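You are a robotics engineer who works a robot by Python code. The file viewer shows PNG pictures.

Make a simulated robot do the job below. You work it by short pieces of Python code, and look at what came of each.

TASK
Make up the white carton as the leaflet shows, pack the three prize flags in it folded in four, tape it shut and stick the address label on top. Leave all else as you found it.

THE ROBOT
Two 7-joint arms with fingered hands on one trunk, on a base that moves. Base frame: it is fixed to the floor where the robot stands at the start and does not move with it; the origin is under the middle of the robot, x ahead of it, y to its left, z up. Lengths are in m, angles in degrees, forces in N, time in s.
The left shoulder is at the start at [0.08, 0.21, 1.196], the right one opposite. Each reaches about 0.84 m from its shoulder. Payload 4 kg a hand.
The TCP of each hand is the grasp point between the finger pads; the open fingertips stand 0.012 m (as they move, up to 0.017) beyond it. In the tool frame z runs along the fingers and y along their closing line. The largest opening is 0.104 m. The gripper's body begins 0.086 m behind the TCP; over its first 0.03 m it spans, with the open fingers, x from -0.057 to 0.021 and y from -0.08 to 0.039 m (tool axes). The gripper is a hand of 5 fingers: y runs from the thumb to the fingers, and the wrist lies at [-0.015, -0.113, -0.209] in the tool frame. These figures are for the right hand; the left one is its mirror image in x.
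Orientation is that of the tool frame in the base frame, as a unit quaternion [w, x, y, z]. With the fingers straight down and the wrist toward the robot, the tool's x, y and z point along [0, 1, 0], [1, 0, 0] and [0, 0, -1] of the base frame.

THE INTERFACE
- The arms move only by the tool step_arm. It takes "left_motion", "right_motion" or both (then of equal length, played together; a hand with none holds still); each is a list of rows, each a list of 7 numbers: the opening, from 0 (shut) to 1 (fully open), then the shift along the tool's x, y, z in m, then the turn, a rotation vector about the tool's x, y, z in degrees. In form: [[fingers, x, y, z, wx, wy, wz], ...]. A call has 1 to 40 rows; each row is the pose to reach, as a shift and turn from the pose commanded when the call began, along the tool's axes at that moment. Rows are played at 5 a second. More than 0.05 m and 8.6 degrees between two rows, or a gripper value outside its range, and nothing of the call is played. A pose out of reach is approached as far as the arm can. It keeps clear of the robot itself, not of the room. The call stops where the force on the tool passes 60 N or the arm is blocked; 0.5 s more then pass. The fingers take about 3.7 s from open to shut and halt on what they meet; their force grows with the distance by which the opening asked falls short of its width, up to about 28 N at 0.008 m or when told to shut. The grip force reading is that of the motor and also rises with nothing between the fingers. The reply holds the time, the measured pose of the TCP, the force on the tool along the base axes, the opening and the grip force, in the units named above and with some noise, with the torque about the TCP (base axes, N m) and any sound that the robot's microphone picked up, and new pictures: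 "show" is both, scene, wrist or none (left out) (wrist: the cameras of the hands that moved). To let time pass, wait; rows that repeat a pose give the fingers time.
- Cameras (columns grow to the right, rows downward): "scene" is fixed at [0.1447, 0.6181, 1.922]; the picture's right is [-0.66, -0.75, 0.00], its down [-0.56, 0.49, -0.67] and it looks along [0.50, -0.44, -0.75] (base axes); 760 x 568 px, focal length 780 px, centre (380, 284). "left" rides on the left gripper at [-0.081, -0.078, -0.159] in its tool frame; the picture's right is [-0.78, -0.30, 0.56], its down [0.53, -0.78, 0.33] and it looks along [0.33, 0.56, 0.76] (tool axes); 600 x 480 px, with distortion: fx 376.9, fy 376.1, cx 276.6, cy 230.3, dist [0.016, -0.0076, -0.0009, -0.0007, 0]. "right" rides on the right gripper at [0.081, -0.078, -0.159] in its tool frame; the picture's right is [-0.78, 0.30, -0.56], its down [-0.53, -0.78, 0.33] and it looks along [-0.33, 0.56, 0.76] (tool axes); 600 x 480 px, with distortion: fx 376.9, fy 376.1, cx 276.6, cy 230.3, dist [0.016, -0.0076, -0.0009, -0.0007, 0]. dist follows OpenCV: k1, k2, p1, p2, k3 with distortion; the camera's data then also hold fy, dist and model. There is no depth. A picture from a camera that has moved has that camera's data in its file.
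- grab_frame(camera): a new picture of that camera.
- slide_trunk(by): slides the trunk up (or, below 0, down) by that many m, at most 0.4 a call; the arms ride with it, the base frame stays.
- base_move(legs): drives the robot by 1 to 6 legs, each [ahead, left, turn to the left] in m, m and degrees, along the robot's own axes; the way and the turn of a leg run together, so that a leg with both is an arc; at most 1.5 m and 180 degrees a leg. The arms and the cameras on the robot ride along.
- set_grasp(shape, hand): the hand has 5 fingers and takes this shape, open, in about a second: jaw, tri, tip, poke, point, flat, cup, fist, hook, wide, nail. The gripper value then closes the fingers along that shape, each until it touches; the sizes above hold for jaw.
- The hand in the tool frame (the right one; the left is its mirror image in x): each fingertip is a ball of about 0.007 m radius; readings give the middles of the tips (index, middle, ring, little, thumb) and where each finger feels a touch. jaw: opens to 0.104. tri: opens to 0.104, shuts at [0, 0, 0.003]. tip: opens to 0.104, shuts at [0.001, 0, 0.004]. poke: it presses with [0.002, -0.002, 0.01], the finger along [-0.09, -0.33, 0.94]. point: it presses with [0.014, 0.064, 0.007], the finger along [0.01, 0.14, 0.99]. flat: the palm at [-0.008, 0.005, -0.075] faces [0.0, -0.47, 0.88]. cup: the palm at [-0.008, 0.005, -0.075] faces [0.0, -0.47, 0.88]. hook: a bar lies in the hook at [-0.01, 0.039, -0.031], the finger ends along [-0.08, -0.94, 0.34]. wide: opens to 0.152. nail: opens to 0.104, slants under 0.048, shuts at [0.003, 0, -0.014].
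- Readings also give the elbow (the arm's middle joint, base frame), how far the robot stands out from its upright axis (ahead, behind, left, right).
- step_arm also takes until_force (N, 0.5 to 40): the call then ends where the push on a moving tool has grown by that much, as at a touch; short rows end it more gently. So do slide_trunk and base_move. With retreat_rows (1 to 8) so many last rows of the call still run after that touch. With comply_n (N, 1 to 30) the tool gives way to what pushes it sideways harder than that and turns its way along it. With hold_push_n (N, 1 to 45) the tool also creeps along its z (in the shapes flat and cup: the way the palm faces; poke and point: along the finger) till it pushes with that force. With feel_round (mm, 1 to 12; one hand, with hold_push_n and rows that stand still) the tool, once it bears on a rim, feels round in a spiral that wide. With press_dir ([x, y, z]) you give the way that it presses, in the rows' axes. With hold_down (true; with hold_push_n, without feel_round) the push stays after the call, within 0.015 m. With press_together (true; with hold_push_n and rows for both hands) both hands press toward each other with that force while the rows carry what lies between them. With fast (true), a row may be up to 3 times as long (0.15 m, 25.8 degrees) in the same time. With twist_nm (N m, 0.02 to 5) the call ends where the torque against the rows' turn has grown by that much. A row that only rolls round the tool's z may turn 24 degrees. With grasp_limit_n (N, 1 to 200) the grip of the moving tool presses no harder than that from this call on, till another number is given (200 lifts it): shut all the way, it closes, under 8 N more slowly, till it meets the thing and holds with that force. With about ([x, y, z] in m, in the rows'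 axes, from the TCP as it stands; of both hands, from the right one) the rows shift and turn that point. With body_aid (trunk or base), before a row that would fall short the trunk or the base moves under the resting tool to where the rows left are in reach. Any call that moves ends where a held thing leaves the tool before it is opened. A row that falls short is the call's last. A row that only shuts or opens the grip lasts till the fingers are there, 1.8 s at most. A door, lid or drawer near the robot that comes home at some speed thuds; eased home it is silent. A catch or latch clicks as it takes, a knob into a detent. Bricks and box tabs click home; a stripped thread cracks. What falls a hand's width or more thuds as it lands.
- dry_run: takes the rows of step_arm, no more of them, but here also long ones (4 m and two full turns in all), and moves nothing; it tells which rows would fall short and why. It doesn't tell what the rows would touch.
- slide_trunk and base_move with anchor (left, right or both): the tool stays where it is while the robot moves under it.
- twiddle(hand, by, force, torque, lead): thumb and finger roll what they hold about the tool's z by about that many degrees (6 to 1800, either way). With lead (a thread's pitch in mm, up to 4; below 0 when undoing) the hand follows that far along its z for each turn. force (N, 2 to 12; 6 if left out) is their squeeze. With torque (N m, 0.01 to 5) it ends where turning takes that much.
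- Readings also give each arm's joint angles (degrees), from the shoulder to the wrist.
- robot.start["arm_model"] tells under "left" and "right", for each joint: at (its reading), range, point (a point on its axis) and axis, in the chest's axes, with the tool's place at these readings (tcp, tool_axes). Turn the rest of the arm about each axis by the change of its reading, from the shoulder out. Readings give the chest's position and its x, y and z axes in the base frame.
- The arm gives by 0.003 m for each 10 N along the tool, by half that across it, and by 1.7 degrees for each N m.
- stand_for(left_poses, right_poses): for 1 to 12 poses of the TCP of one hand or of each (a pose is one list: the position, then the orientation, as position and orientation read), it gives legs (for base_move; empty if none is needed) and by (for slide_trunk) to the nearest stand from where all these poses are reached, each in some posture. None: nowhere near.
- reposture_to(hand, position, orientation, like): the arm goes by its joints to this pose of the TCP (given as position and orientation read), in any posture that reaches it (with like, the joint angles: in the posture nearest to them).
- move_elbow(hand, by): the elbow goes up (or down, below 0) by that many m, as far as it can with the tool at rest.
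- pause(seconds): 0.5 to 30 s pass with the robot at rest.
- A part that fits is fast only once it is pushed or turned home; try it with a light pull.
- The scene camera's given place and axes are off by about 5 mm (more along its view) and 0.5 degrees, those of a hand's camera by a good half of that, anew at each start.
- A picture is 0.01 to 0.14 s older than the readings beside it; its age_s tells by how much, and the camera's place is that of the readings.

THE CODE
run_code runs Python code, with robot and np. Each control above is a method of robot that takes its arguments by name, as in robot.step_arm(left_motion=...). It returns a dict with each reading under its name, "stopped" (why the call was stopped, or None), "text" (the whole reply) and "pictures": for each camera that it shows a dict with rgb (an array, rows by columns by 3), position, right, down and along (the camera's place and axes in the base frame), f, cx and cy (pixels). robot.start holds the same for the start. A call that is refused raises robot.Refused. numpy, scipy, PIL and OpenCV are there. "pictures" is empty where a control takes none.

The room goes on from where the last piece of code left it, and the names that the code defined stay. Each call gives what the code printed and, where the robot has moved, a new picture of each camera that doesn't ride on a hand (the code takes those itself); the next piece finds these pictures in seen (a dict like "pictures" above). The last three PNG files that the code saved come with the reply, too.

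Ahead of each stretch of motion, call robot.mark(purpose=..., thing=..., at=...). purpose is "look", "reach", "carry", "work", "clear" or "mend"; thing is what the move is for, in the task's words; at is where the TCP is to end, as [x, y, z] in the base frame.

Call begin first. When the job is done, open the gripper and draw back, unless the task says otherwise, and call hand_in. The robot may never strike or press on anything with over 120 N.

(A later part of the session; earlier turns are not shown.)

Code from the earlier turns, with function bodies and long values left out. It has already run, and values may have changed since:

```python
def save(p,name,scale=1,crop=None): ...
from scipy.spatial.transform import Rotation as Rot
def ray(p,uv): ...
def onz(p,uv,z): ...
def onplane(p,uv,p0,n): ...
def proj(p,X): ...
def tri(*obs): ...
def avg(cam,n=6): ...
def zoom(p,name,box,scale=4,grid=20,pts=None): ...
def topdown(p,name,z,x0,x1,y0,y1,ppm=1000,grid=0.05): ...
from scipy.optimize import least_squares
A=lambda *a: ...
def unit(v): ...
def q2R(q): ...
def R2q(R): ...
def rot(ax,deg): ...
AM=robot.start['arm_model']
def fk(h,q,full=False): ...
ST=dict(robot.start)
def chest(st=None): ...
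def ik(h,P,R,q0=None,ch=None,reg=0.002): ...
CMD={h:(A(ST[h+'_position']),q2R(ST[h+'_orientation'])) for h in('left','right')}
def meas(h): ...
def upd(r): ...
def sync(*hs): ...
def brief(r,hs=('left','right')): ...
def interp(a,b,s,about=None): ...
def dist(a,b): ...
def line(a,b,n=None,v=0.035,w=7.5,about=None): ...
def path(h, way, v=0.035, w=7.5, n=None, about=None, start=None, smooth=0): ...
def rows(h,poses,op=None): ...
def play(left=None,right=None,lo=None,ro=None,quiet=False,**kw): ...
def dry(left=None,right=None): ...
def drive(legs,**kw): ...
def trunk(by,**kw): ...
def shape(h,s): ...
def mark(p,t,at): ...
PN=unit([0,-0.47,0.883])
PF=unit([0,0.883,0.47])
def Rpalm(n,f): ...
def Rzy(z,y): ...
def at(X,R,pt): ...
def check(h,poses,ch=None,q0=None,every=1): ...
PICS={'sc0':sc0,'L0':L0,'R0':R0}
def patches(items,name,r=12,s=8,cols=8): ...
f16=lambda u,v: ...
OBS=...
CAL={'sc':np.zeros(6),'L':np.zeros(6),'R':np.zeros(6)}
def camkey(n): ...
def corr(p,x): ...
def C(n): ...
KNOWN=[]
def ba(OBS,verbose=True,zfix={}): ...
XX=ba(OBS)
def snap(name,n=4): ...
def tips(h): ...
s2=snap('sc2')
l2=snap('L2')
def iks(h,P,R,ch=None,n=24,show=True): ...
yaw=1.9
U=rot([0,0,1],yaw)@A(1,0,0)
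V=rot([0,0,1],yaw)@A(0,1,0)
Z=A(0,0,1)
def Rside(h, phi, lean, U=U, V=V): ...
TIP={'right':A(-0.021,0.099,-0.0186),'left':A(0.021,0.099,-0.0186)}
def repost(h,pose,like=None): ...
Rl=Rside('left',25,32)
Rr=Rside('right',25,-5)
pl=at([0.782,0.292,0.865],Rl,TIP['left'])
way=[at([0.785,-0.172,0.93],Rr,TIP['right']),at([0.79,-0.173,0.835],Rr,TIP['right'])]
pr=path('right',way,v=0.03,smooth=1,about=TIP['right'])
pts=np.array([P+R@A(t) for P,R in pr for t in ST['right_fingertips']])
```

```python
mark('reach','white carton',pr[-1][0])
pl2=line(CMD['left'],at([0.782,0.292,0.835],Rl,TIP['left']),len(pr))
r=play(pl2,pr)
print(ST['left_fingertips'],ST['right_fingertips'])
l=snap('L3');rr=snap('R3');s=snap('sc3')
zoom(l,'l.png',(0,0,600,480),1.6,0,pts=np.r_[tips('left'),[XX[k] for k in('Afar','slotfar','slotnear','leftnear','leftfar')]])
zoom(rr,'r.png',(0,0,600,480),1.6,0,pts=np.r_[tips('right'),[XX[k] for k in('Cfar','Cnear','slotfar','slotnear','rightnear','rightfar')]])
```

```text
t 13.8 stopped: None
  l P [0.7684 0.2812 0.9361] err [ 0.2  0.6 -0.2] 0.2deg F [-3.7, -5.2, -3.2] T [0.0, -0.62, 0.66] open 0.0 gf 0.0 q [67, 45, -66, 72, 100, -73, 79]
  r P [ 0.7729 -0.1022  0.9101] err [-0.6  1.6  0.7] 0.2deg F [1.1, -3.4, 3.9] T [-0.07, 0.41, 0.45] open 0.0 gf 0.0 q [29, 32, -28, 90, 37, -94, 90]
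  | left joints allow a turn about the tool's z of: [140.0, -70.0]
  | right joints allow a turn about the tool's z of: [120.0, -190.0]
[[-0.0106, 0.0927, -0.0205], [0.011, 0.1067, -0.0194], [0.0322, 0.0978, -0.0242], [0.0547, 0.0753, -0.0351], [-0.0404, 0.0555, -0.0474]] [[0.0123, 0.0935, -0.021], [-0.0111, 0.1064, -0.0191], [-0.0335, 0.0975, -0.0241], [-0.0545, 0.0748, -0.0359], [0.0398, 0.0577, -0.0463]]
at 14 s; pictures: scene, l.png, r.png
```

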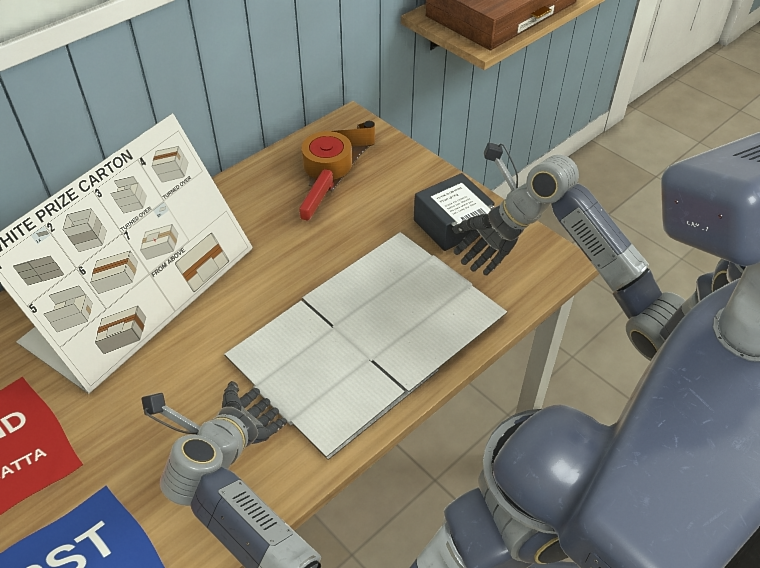

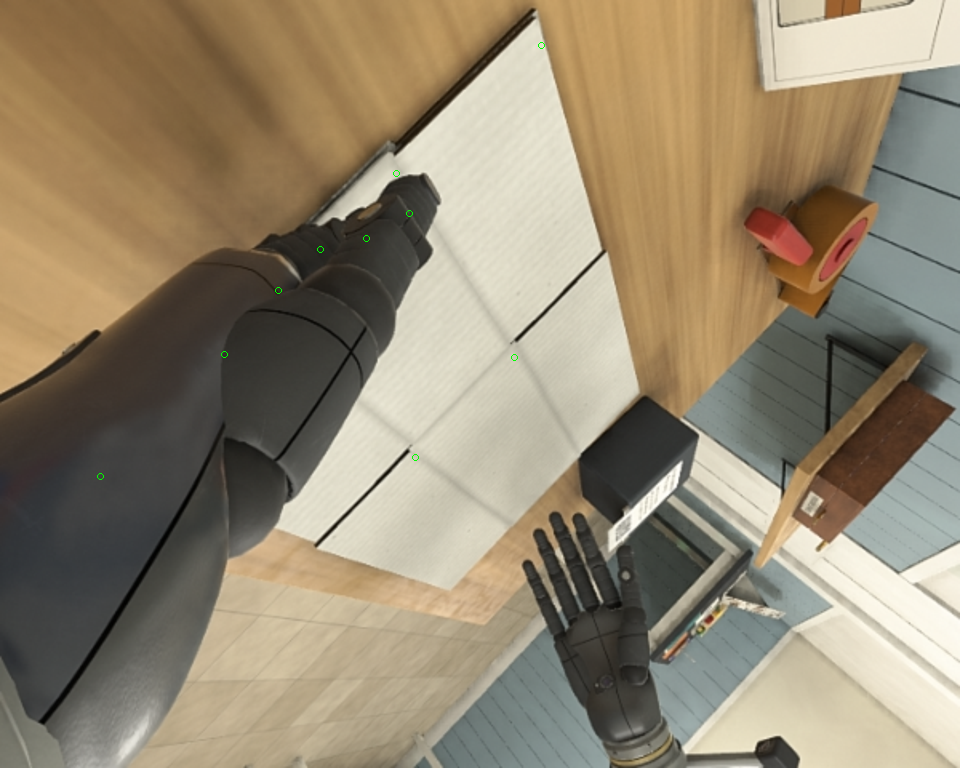

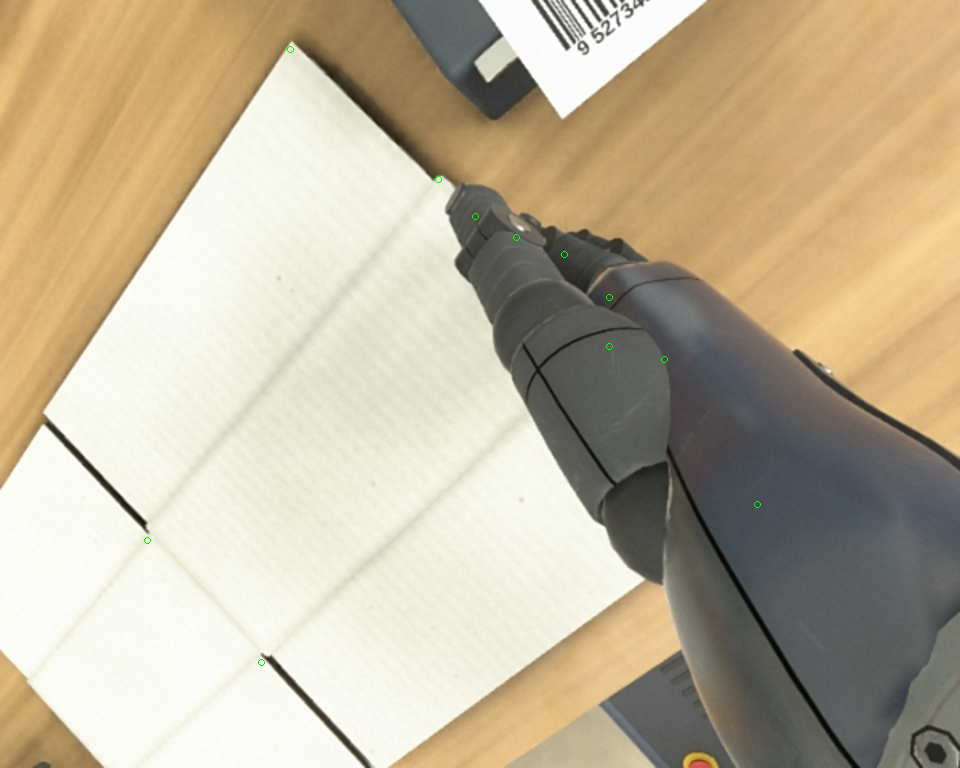

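```python
new={'leftfar':{'L3':f16(536,15)},'slotfar':{'L3':f16(511,342),'R3':f16(149,534)},'slotnear':{'L3':f16(409,445),'R3':f16(261,655)},
'slotfarend':{'L3':f16(605,254),'R3':f16(44,412)},'rightnear':{'L3':f16(449,590)},'rightfar':{'R3':f16(292,42)},'labNL':{'R3':f16(562,119)},'tabcorner':{'L3':f16(485,625)},'Cfar':{'R3':f16(442,174)},'slotnearend':{'L3':f16(318,549)},'leafR':{'L3':f16(764,90)}}
patches([(n+' '+c,PICS[c],uv) for n,o in new.items() for c,uv in o.items()],'a.png',r=9,s=8,cols=7)
for n,o in new.items(): OBS[n].update(o)
OBS.pop('Afar')
XX=ba(OBS)
```

```text
sc [0.2494 1.8611 0.8206] [-0.3219  0.0013 -0.2324]
L [0.4707 0.1813 2.5993] [-0.1122  0.1289  0.3422]
R [-1.3831 -2.6316  5.7031] [-0.0636 -0.069  -0.0676]
rms 0.5878008751133701
slotfar [0.8544 0.1058 0.8126] [('sc0', [-0.0, 0.9]), ('L0', [-0.3, 0.3]), ('L1', [0.1, -0.2]), ('L3', [-0.4, 0.9]), ('R3', [-0.5, -0.8])]
slotnear [0.758  0.1032 0.8124] [('sc0', [-0.1, -0.0]), ('L0', [0.4, 0.4]), ('L1', [-0.7, -0.0]), ('L3', [0.8, 0.0]), ('R3', [0.5, 0.1])]
slotfarend [0.9468 0.1041 0.8134] [('sc0', [0.3, -0.1]), ('L0', [0.9, 0.2]), ('L1', [0.1, -1.0]), ('L3', [0.3, -0.8]), ('R3', [0.1, 1.4])]
slotnearend [0.6652 0.0949 0.8138] [('sc0', [0.2, -0.7]), ('L0', [0.0, -0.0]), ('L1', [-0.1, -0.2]), ('L3', [-0.9, 0.0])]
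rightnear [ 0.6741 -0.1591  0.8122] [('sc0', [-0.1, 0.1]), ('L0', [0.0, -0.0]), ('R0', [-0.2, 0.1]), ('L3', [0.5, -0.1])]
rightfar [ 0.9563 -0.1494  0.8137] [('sc0', [-0.1, -0.1]), ('R1', [0.1, 0.0]), ('R3', [0.0, 0.1])]
Cfar [ 0.8675 -0.1568  0.8107] [('sc0', [0.1, 0.3]), ('R1', [0.2, -0.0]), ('R0', [0.2, -0.1]), ('L1', [0.5, 0.3]), ('R3', [-0.5, 0.0])]
Cnear [ 0.7639 -0.1603  0.8123] [('sc0', [0.3, -0.1]), ('R0', [-0.8, 0.0]), ('R1', [0.3, -0.1])]
leftfar [0.9384 0.285  0.8073] [('sc0', [-0.3, 0.1]), ('L0', [0.2, 0.2]), ('L3', [0.1, 0.1])]
leftnear [0.6627 0.2743 0.8064] [('sc0', [-0.1, -0.1]), ('L0', [0.0, 0.1])]
tabcorner [ 0.6402 -0.4016  0.7988] [('sc0', [-0.3, -0.2]), ('R0', [0.1, 0.1]), ('L3', [-0.3, 0.1])]
tabfar [ 1.371  -0.3731  0.8036] [('sc0', [0.1, -0.5]), ('R1', [-0.4, 0.0])]
labNR [ 0.8215 -0.2789  0.8739] [('sc0', [-0.0, -0.2]), ('R0', [0.4, 0.1]), ('R1', [-0.4, -0.1])]
labNL [ 0.8325 -0.2035  0.8736] [('sc0', [-0.5, 0.1]), ('R0', [0.6, 0.1]), ('R1', [-0.6, -0.2]), ('R3', [0.2, -0.1])]
labFR [ 0.9317 -0.295   0.8763] [('sc0', [0.5, 0.3]), ('R0', [0.3, 0.4]), ('R1', [-0.2, -0.8])]
labFL [ 0.9457 -0.2205  0.8747] [('sc0', [0.1, 0.2]), ('R1', [0.1, -0.1])]
leafR [1.1222 0.096  0.8048] [('sc0', [-0.3, 0.1]), ('L0', [0.0, 0.1]), ('L1', [-0.5, -1.6]), ('L3', [-0.6, 0.1])]
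leafL [1.0211 0.5027 0.8057] [('sc0', [0.0, 0.1]), ('L0', [-0.0, -0.1])]
at 14 s; pictures: a.png
```

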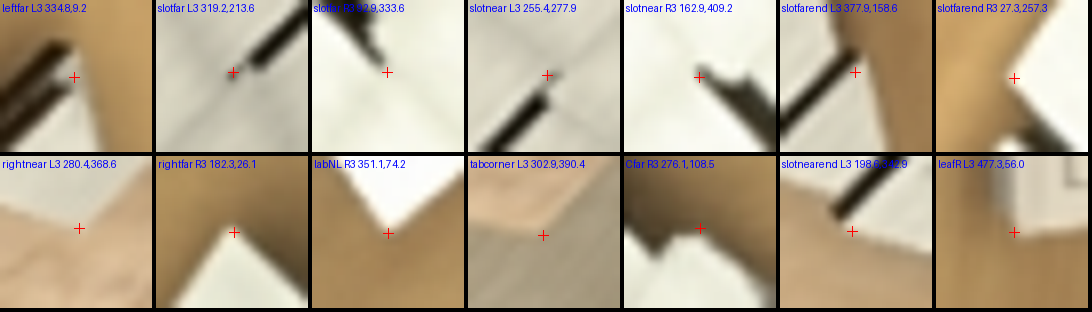

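```python
TIP={'right':A(-0.0223,0.102,-0.0216),'left':A(0.0223,0.102,-0.0216)}
def pt(h,t=None,cmd=False):
    P,R=CMD[h] if cmd else meas(h);return P+R@A(TIP[h] if t is None else t)
print(pt('left'),pt('right'))
a=at([0.786,0.293,0.803],Rl,TIP['left']);b=at([0.795,-0.173,0.805],Rr,TIP['right'])
mark('reach','white carton',a[0])
r=play(line(CMD['left'],a,8),line(CMD['right'],b,8),until_force=5)
print(tips('left'),tips('right'))
```

```text
[0.7814 0.2948 0.8312] [ 0.789  -0.1753  0.8342]
t 16.1 stopped: stopped in row 8 (left hand): the force on the tool changed by as much as was asked; the commanded pose now lies on the row's line, as far along as the tool got
  l P [0.7721 0.2797 0.9123] err [-0.8  0.6  4.4] 0.1deg F [-4.1, -5.7, -0.3] T [-0.01, -0.7, 0.62] open 0.0 gf 0.0 q [66, 44, -66, 68, 99, -72, 76]
  r P [ 0.7776 -0.0994  0.8835] err [-1.4  0.2  2.8] 0.1deg F [-1.9, -3.8, 3.0] T [0.08, 0.05, 0.27] open 0.0 gf 0.0 q [29, 30, -28, 87, 35, -89, 88]
  | left_touch: [-, [0.0154, 0.1137, -0.0164], [0.0377, 0.1044, -0.0225], -, -]
  | left joints allow a turn about the tool's z of: [130.0, -70.0]
  | right joints allow a turn about the tool's z of: [110.0, -180.0]
  | stopped in row 8 (left hand): the force on the tool changed by as much as was asked; the commanded pose now lies on the row's line, as far along as the tool got
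[[0.8116 0.3008 0.8279]
 [0.7981 0.2932 0.8092]
 [0.7738 0.2921 0.8081]
 [0.7439 0.2986 0.8194]
 [0.8182 0.335  0.8702]] [[ 0.8204 -0.1658  0.8282]
 [ 0.806  -0.1722  0.8079]
 [ 0.7814 -0.1712  0.8082]
 [ 0.7515 -0.1728  0.8219]
 [ 0.8283 -0.1663  0.8798]]
at 16 s; pictures: scene
```

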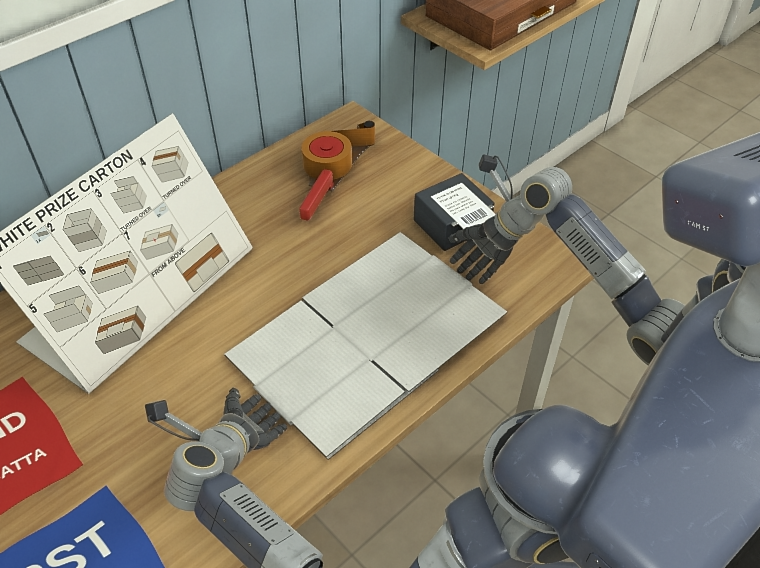

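```python
def touches(h):
    t=ST.get(h+'_touch') if (h+'_touch') in ST['text'] else None
    if not t: return None
    P,R=meas(h);return [None if (x is None or isinstance(x,str)) else (P+R@A(x)).round(4).tolist() for x in t]
print(ST.get('left_touch'),touches('left'))
def mv(h,d,R=None): return CMD[h][0]+A(d),(CMD[h][1] if R is None else R)
b=mv('right',V*0.022)
mark('work','white carton',b[0])
r=play(None,line(CMD['right'],b,8),until_force=6)
brief(r,['left']);print(touches('left'),touches('right'));print(tips('left'),tips('right'))
```

```text
[None, [0.0154, 0.1137, -0.0164], [0.0377, 0.1044, -0.0225], None, None] [None, [0.797, 0.2899, 0.7996], [0.7721, 0.2903, 0.7995], None, None]
t 18.2 stopped: None
  r P [ 0.7766 -0.0796  0.8835] err [-0.3 -2.2  0. ] 0.5deg F [-0.7, -9.6, 1.6] T [0.07, 0.05, 0.3] open 0.0 gf 0.0 q [26, 30, -29, 88, 34, -89, 91]
  | left_touch: [-, [0.0151, 0.1117, -0.0168], [0.0365, 0.1031, -0.0216], -, -]
  | right_touch: [-, [-0.0114, 0.1039, -0.0172], [-0.0322, 0.0958, -0.0213], -, -]
  | right joints allow a turn about the tool's z of: [120.0, -190.0]
t 18.2 stopped: None
  l P [0.7721 0.2801 0.9137] err [0.  0.4 1.4] 0.4deg F [-3.8, -3.3, 3.0] T [0.17, -0.75, 0.55] open 0.0 gf 0.0 q [66, 44, -66, 69, 99, -72, 76]
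  | left_touch: [-, [0.0151, 0.1117, -0.0168], [0.0365, 0.1031, -0.0216], -, -]
  | right_touch: [-, [-0.0114, 0.1039, -0.0172], [-0.0322, 0.0958, -0.0213], -, -]
  | right joints allow a turn about the tool's z of: [120.0, -190.0]
[None, [0.7969, 0.2914, 0.803], [0.7733, 0.2906, 0.8027], None, None] [None, [0.8038, -0.1502, 0.8093], [0.7811, -0.1507, 0.8087], None, None]
[[0.8129 0.3005 0.8305]
 [0.7987 0.2958 0.8101]
 [0.7735 0.2955 0.8084]
 [0.7431 0.3006 0.8183]
 [0.8183 0.3357 0.872 ]] [[ 0.8191 -0.1467  0.8288]
 [ 0.8047 -0.1563  0.8084]
 [ 0.7806 -0.1562  0.8076]
 [ 0.7502 -0.1533  0.8225]
 [ 0.827  -0.1467  0.8804]]
at 18 s; pictures: scene
```

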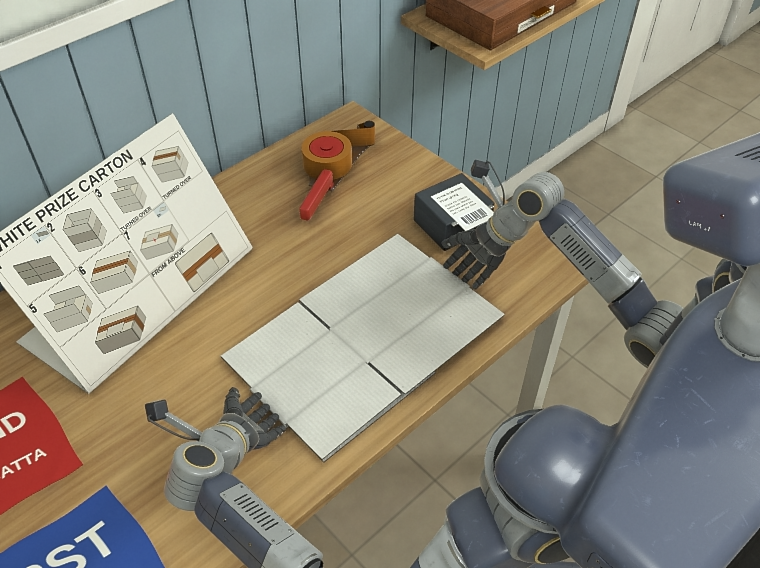

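```python
T0=pt('right',cmd=True);th0=2.5;WS=0.178
def Cpos(th): return WS*(np.cos(np.radians(th))*(-V)+np.sin(np.radians(th))*Z)
def arcpose(th,lean,extra=0): return at(T0+Cpos(th)-Cpos(th0)+extra,Rside('right',25,lean),TIP['right'])
ths=[5,9,14,19,24,29,34]
ps=[arcpose(t,-5) for t in ths]
mark('work','white carton',ps[-1][0])
r=play(None,ps)
print(touches('left'),touches('right'),ST['left_ft_force']);print(tips('right')[1:3])
```

```text
t 20.2 stopped: None
  r P [ 0.7769 -0.0558  0.9752] err [ 0.9 -8.7 -0. ] 2.5deg F [-0.5, -17.5, 3.2] T [-0.98, -0.11, -0.1] open 0.0 gf 0.2 q [20, 41, -27, 94, 35, -101, 103]
  | left_touch: [-, [0.0129, 0.1114, -0.0184], [0.0347, 0.1032, -0.0235], -, -]
  | right_touch: [-, [-0.0099, 0.1067, -0.0194], [-0.0313, 0.0987, -0.0231], -, -]
  | right joints allow a turn about the tool's z of: [90.0, -240.0]
[None, [0.7997, 0.2996, 0.8052], [0.7759, 0.2989, 0.8043], None, None] [None, [0.8054, -0.1323, 0.9031], [0.7822, -0.1324, 0.902], None, None] [-4.2, 3.2, 7.3]
[[ 0.8059 -0.1357  0.9038]
 [ 0.7812 -0.1366  0.9028]]
at 20 s; pictures: scene
```

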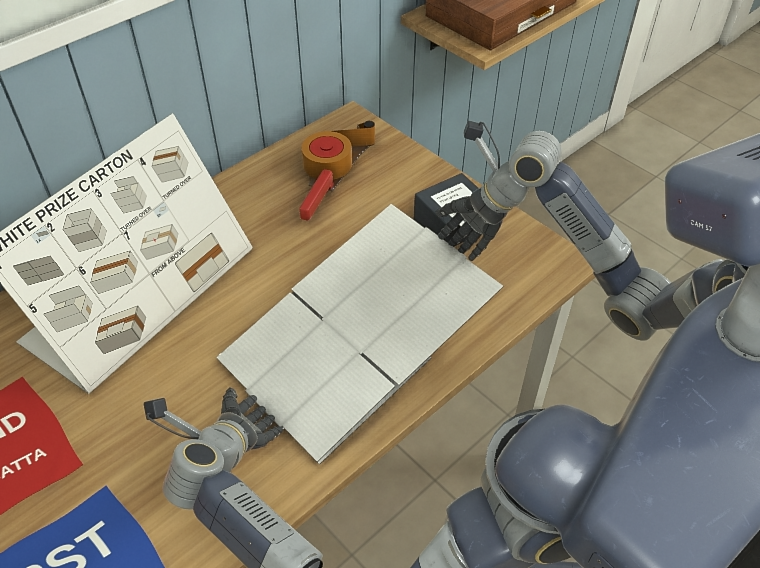

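```python
l=snap('L4');rr=snap('R4');s=snap('sc4')
zoom(s,'a.png',(200,190,520,480),4)
save(l,'l.png',1.6);save(rr,'r.png',1.6)
```

```text
at 20 s; pictures: a.png, l.png, r.png
```

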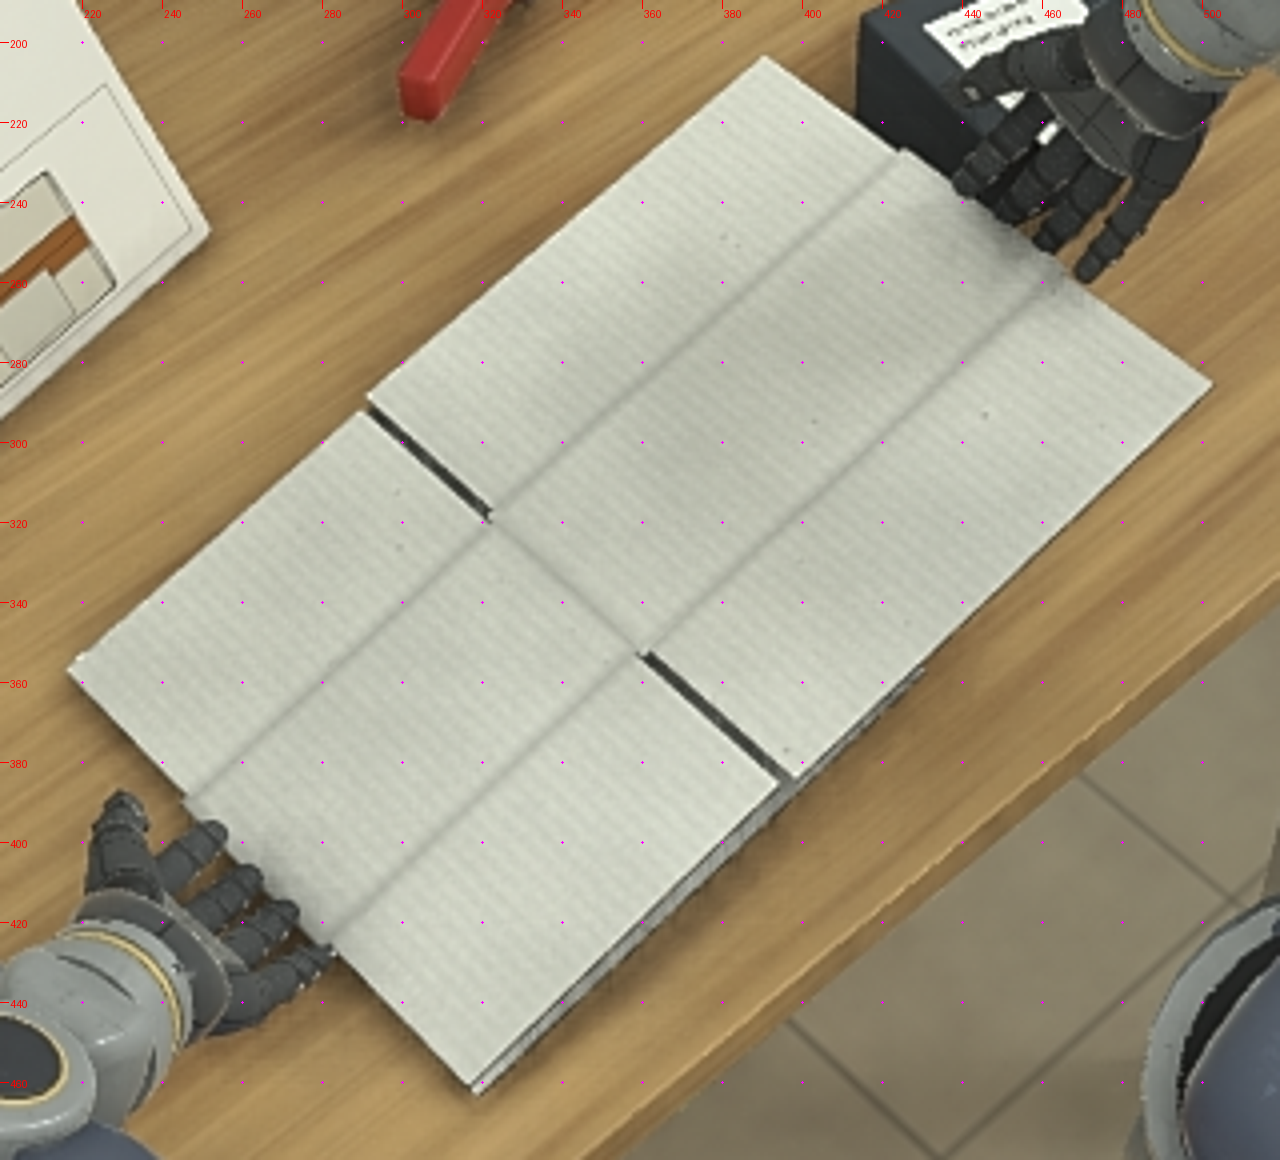

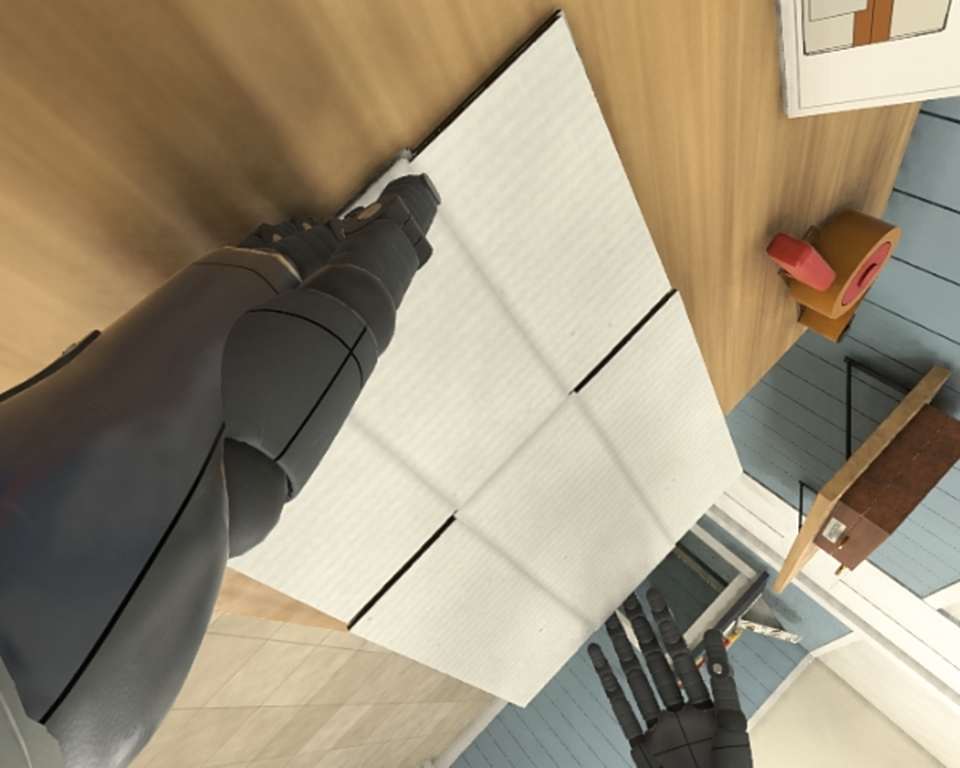

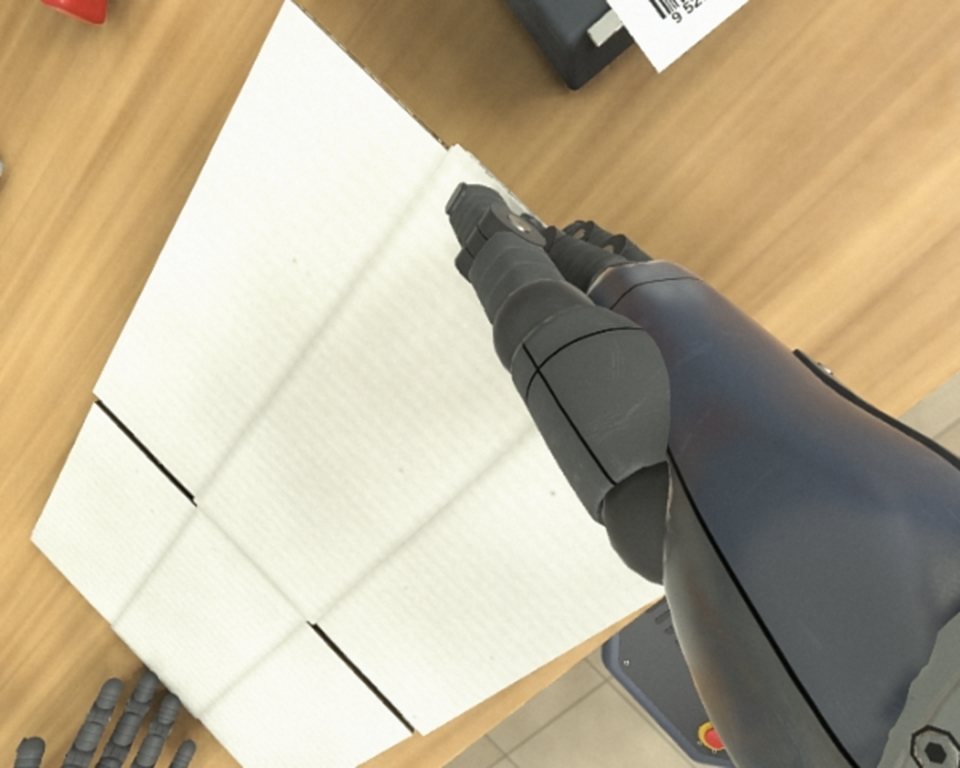

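```python
dg=unit(A(0.788,0.299,0.805)-A(0.794,-0.132,0.9025));print(dg)
b=mv('right',dg*0.02)
mark('work','white carton',b[0])
r=play(None,line(CMD['right'],b,5),until_force=12)
print(touches('left'),touches('right'),ST['left_ft_force']);print(tips('right')[1:3],tips('left')[1:3])
```

```text
[-0.0136  0.9753 -0.2206]
t 21.7 stopped: None
  r P [ 0.7769 -0.0359  0.9726] err [ 1.2 -8.3  1.8] 3.5deg F [-0.6, -20.4, 8.5] T [-1.24, -0.04, -0.02] open 0.0 gf 0.1 q [19, 42, -30, 94, 34, -100, 106]
  | left_touch: [-, [0.012, 0.11, -0.0166], [0.0341, 0.1017, -0.0231], -, -]
  | right_touch: [-, [-0.0113, 0.1026, -0.0135], [-0.0333, 0.0955, -0.0176], -, -]
  | right joints allow a turn about the tool's z of: [90.0, -240.0]
[None, [0.8017, 0.3075, 0.8069], [0.7772, 0.3078, 0.8057], None, None] [None, [0.8036, -0.1067, 0.9011], [0.7802, -0.1076, 0.8992], None, None] [-2.5, 8.2, 6.9]
[[ 0.8036 -0.11    0.9017]
 [ 0.7794 -0.1119  0.9003]] [[0.8011 0.3112 0.8099]
 [0.7781 0.3107 0.8085]]
at 22 s; pictures: scene
```

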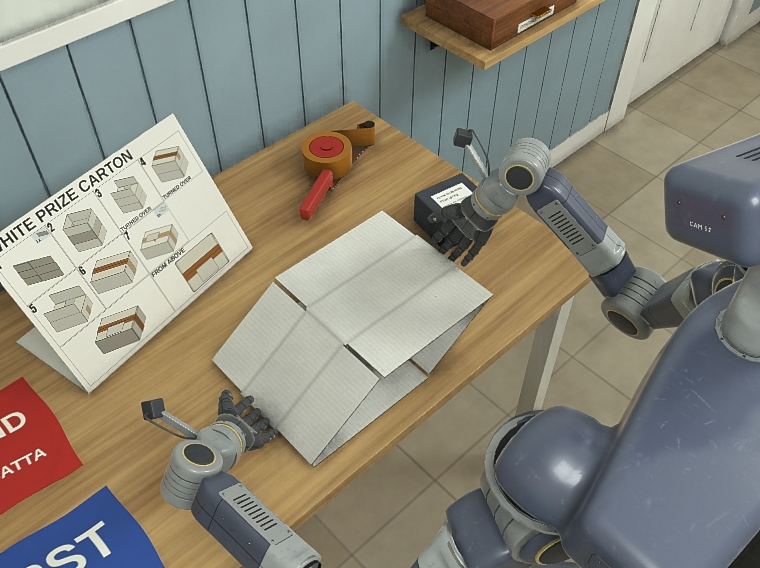

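```python
Bp=A(0.7875,0.030,0.8015)
def cpose(th,lean,s,pre=0):
    R=Rside('right',25,lean);n=R@PN;dn=np.cross(n,U);dn=dn*np.sign(-dn[2])
    return at(Bp+Cpos(th)-n*(0.008-pre)+dn*s,R,TIP['right'])
spec=[(40,-5,0,.014),(46,-6,0,.009),(53,-8,.002,.005),(60,-10,.006,.002),(67,-12,.011,0),(74,-14,.016,0),(81,-16,.02,0),(88,-19,.022,0),(95,-22,.022,0),(102,-25,.022,0)]
ps=[cpose(*x) for x in spec]
print(pt('right',cmd=True));print(np.array([P+R@TIP['right'] for P,R in ps]))
q=check('right',ps,every=3)
```

```text
[ 0.7917 -0.101   0.8951]
[[ 0.7918 -0.1003  0.9154]
 [ 0.7916 -0.0926  0.9294]
 [ 0.7912 -0.0803  0.9421]
 [ 0.7907 -0.0659  0.9508]
 [ 0.7901 -0.0496  0.9563]
 [ 0.7895 -0.0307  0.959 ]
 [ 0.7889 -0.011   0.9603]
 [ 0.7882  0.0091  0.9612]
 [ 0.7875  0.0299  0.9614]
 [ 0.7868  0.0504  0.9591]]
r 0 [  18.   44.  -28.   93.   38. -101.  107.] err 0.000 0.0 margin 14 elbow [ 0.48 -0.23  0.97]
r 3 [  11.   51.  -30.   92.   35. -106.  115.] err 0.000 0.0 margin 9 elbow [ 0.52 -0.21  0.99]
r 6 [   1.   56.  -35.   87.   30. -107.  122.] err 0.000 0.0 margin 8 elbow [ 0.54 -0.17  1.02]
r 9 [ -11.   63.  -40.   75.   25. -107.  128.] err 0.000 0.0 margin 8 elbow [ 0.56 -0.12  1.05]
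at 22 s; pictures: none, as the robot has not moved
```

```python
mark('work','white carton',ps[-1][0])
r=play(None,ps,until_force=15)
print(touches('left'),touches('right'),ST['left_ft_force']);print(tips('right')[1:3],tips('left')[1:3])
s=snap('sc5');zoom(s,'a.png',(140,130,520,480),3)
```

```text
t 30.4 stopped: None
  r P [0.7705 0.1463 1.0051] err [0.4 1.1 0.2] 0.3deg F [-0.6, -4.7, 2.3] T [0.15, 0.07, 0.16] open 0.0 gf 0.0 q [-11, 63, -40, 75, 24, -107, 129]
  | left_touch: [-, [0.0142, 0.1098, -0.0161], [0.0375, 0.1035, -0.0215], -, -]
  | right_touch: [[0.0132, 0.0933, -0.0217], -, -, [-0.0541, 0.0706, -0.0322], -]
  | right joints allow a turn about the tool's z of: [60.0, -110.0]
[None, [0.7982, 0.2929, 0.8044], [0.7737, 0.2922, 0.8012], None, None] [[0.8154, 0.0651, 0.9778], None, None, [0.7439, 0.0618, 0.972], None] [-2.4, -1.0, 3.7]
[[0.799  0.0506 0.9597]
 [0.776  0.0508 0.9598]] [[0.7988 0.2953 0.8098]
 [0.7748 0.2956 0.8094]]
at 30 s; pictures: scene, a.png
```

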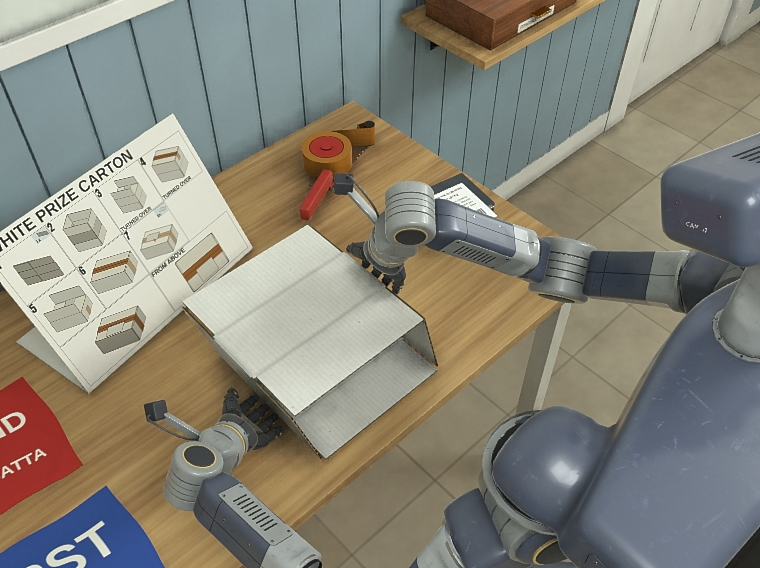

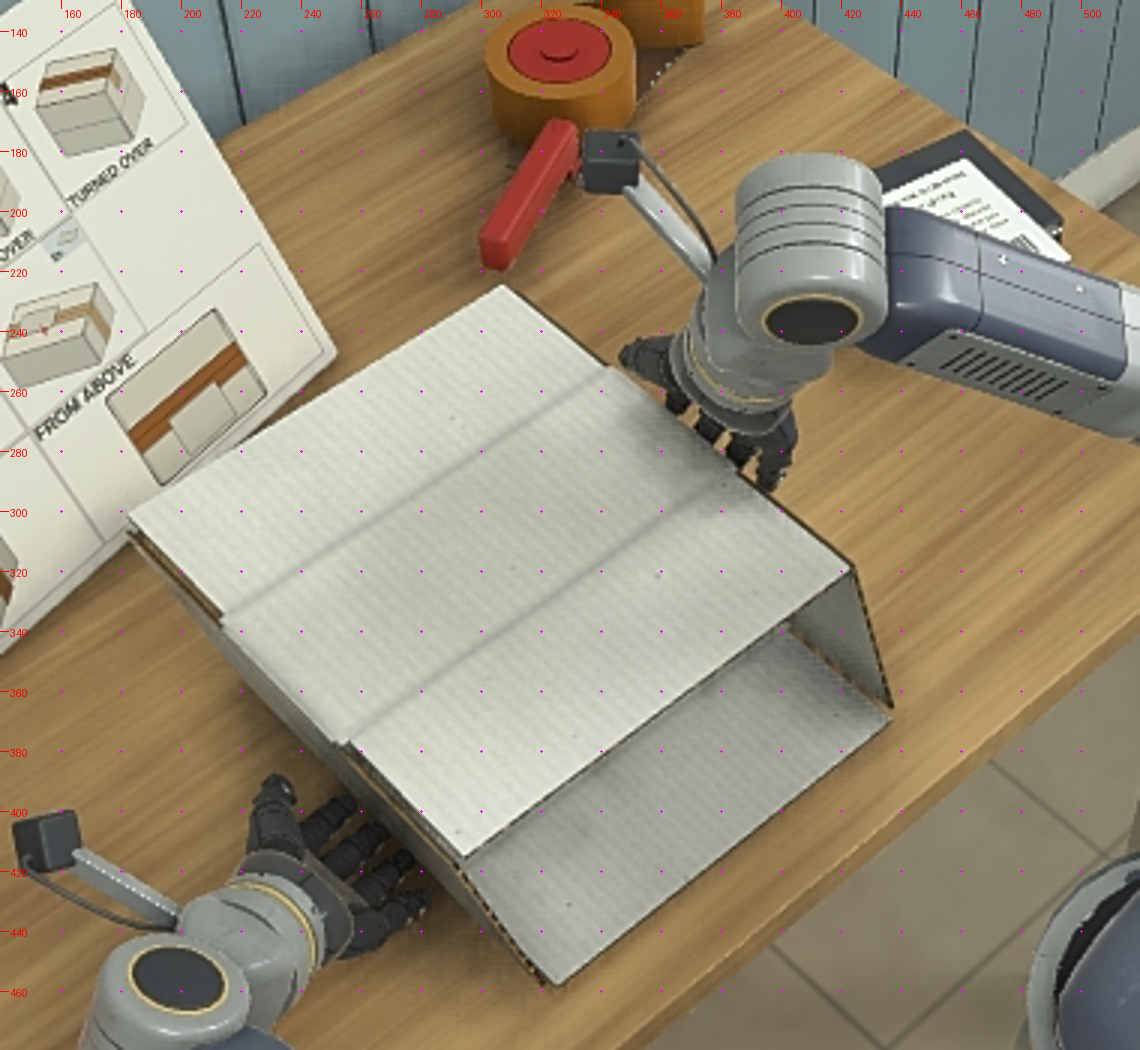

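```python
for n,uv,z in[('bNL',(325,457.5),.8025),('bNR',(436.5,369),.8025),('tNL',(293.5,415),.977),('tNR',(422,319),.977),('tFL',(182,302),.977),('tFR',(307,224),.977),('Dfar',(213.5,337),.977),('Dnear',(254,377),.977),('Cfar',(341.5,251.5),.977),('Cnear',(385,286),.977)]:
    print(n,onz(s,uv,z))
l=snap('L5');rr=snap('R5');save(l,'l.png',1.3);save(rr,'r.png',1.3)
```

```text
bNL [0.6632 0.2761 0.8025]
bNR [0.67   0.0225 0.8025]
tNL [0.6633 0.3214 0.977 ]
tNR [0.6706 0.0669 0.977 ]
tFL [0.9447 0.3288 0.977 ]
tFR [0.9548 0.0723 0.977 ]
Dfar [0.8534 0.3298 0.977 ]
Dnear [0.7526 0.3259 0.977 ]
Cfar [0.8647 0.0691 0.977 ]
Cnear [0.7593 0.0651 0.977 ]
at 30 s; pictures: l.png, r.png
```

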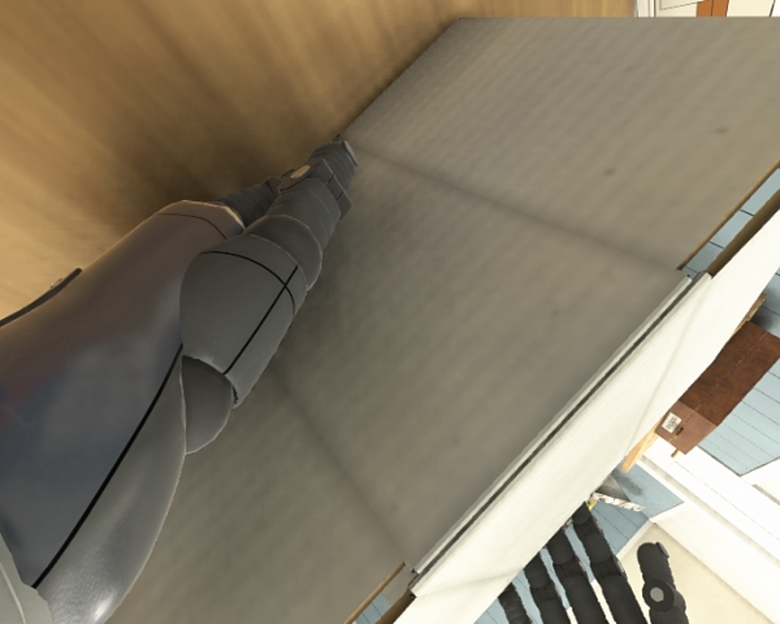

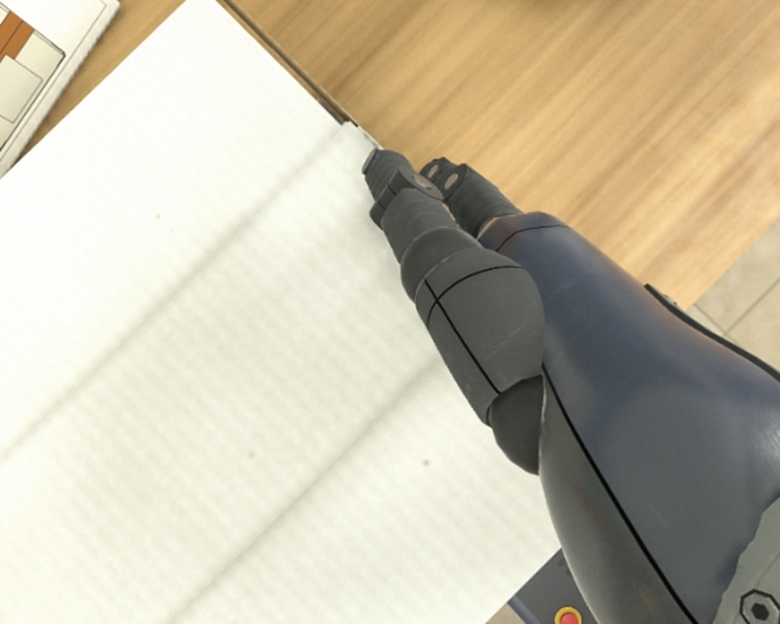

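```python
GP={'right':A(-0.01,0.085,-0.029),'left':A(0.01,0.085,-0.029)}   # middle of the finger pads' patch (ball centres)
print(GP['right']@PN,GP['right']@PF,[round(float(A(t)@PN),4) for t in ST['right_fingertips']])
cen=A(0.8025,0.149,0.891)
Rg=Rside('right',15,0)
way=[cpose(88,-17,0.022),at(cen-V*(0.1305+0.007+0.022)+Z*0.06,Rside('right',20,-8),GP['right']),at(cen-V*(0.1305+0.007+0.022),Rg,GP['right'])]
ps=path('right',way,v=0.02,smooth=1,about=GP['right'])
mark('reach','white carton',ps[-1][0])
r=play(None,ps)
print(touches('left'),touches('right'))
s=snap('sc6');zoom(s,'a.png',(140,130,520,480),3)
```

```text
-0.06553770198797851 0.06140691832468814 [-0.0688, -0.068, -0.0672, -0.068, -0.068]
t 32.3 stopped: None
  r P [0.8005 0.0451 0.9718] err [ 1.1 -9.8 18.9] 5.8deg F [-9.7, -13.9, 38.4] T [-2.42, -1.59, -0.72] open 0.096 gf 0.1 q [6, 48, -28, 80, 36, -95, 115]
  | left_touch: [-, [0.0132, 0.1122, -0.0192], [0.0352, 0.1028, -0.0231], -, -]
  | right_touch: [[0.0117, 0.0349, -0.0654], -, -, [-0.0476, 0.0151, -0.0771], [0.0639, 0.0469, -0.0501]]
  | right joints allow a turn about the tool's z of: [90.0, -200.0]
!! off command right (np.float64(0.021308488599061932), np.float64(5.7765572227074555))
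[None, [0.796, 0.2939, 0.8043], [0.7719, 0.2922, 0.8044], None, None] [[0.8117, -0.0287, 0.9794], None, None, [0.7482, -0.0298, 0.9811], [0.8668, -0.0207, 0.9799]]
at 32 s; pictures: scene, a.png
```

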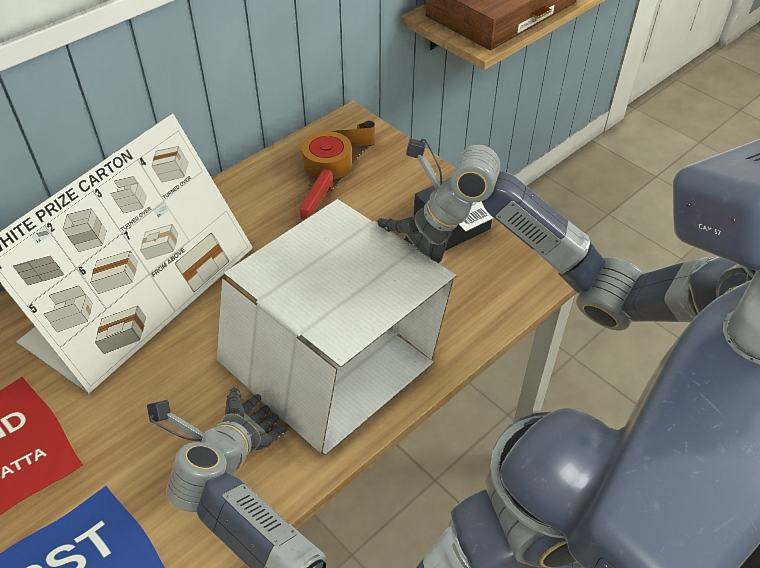

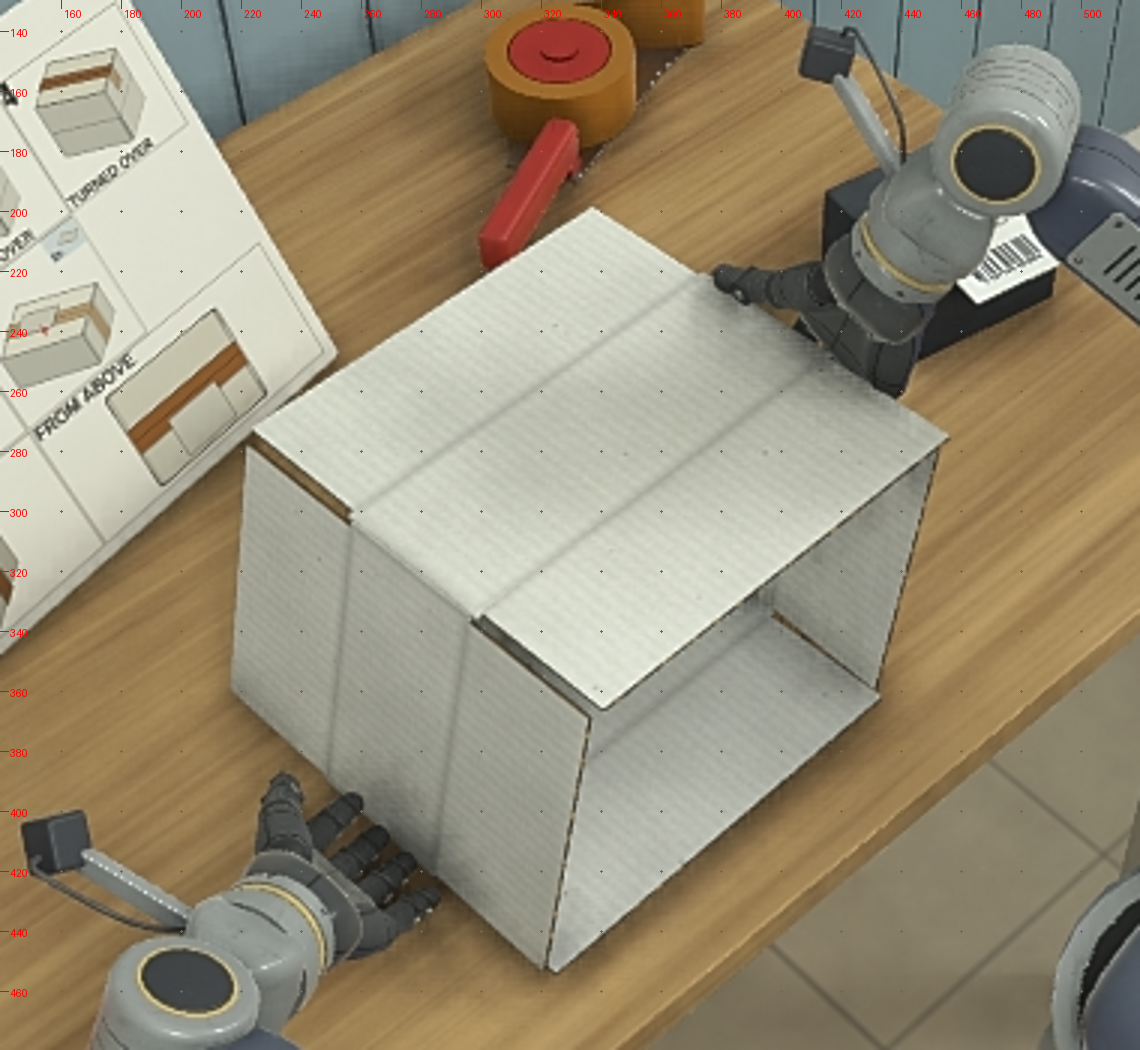

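```python
Bp=A(0.7875,0.030,0.8015)
P,R=CMD['right']
way=[(P+A(0,-0.008,0.03),R),cpose(70,-8,0.025)]
ps=path('right',way,v=0.02,smooth=1)
mark('mend','white carton',ps[-1][0])
r=play(None,ps)
print(touches('left'),touches('right'),tips('right')[1:3])
s=snap('sc7');zoom(s,'a.png',(140,130,520,480),3)
```

```text
t 33.7 stopped: None
  r P [0.7741 0.0361 1.0169] err [0.3 1.1 0.1] 0.1deg F [0.9, -3.7, 0.8] T [0.23, 0.35, 0.22] open 0.0 gf 0.0 q [8, 49, -29, 92, 34, -104, 117]
  | left_touch: [-, [0.0147, 0.1107, -0.0166], [0.0367, 0.1027, -0.0211], -, -]
  | right_touch: [[0.0126, 0.0807, -0.0241], -, -, -, -]
  | right joints allow a turn about the tool's z of: [70.0, -260.0]
[None, [0.7971, 0.2933, 0.8027], [0.7733, 0.2921, 0.8017], None, None] [[0.8129, -0.0281, 0.9766], None, None, None, None] [[ 0.8022 -0.0418  0.9449]
 [ 0.7793 -0.0417  0.9453]]
at 34 s; pictures: scene, a.png
```

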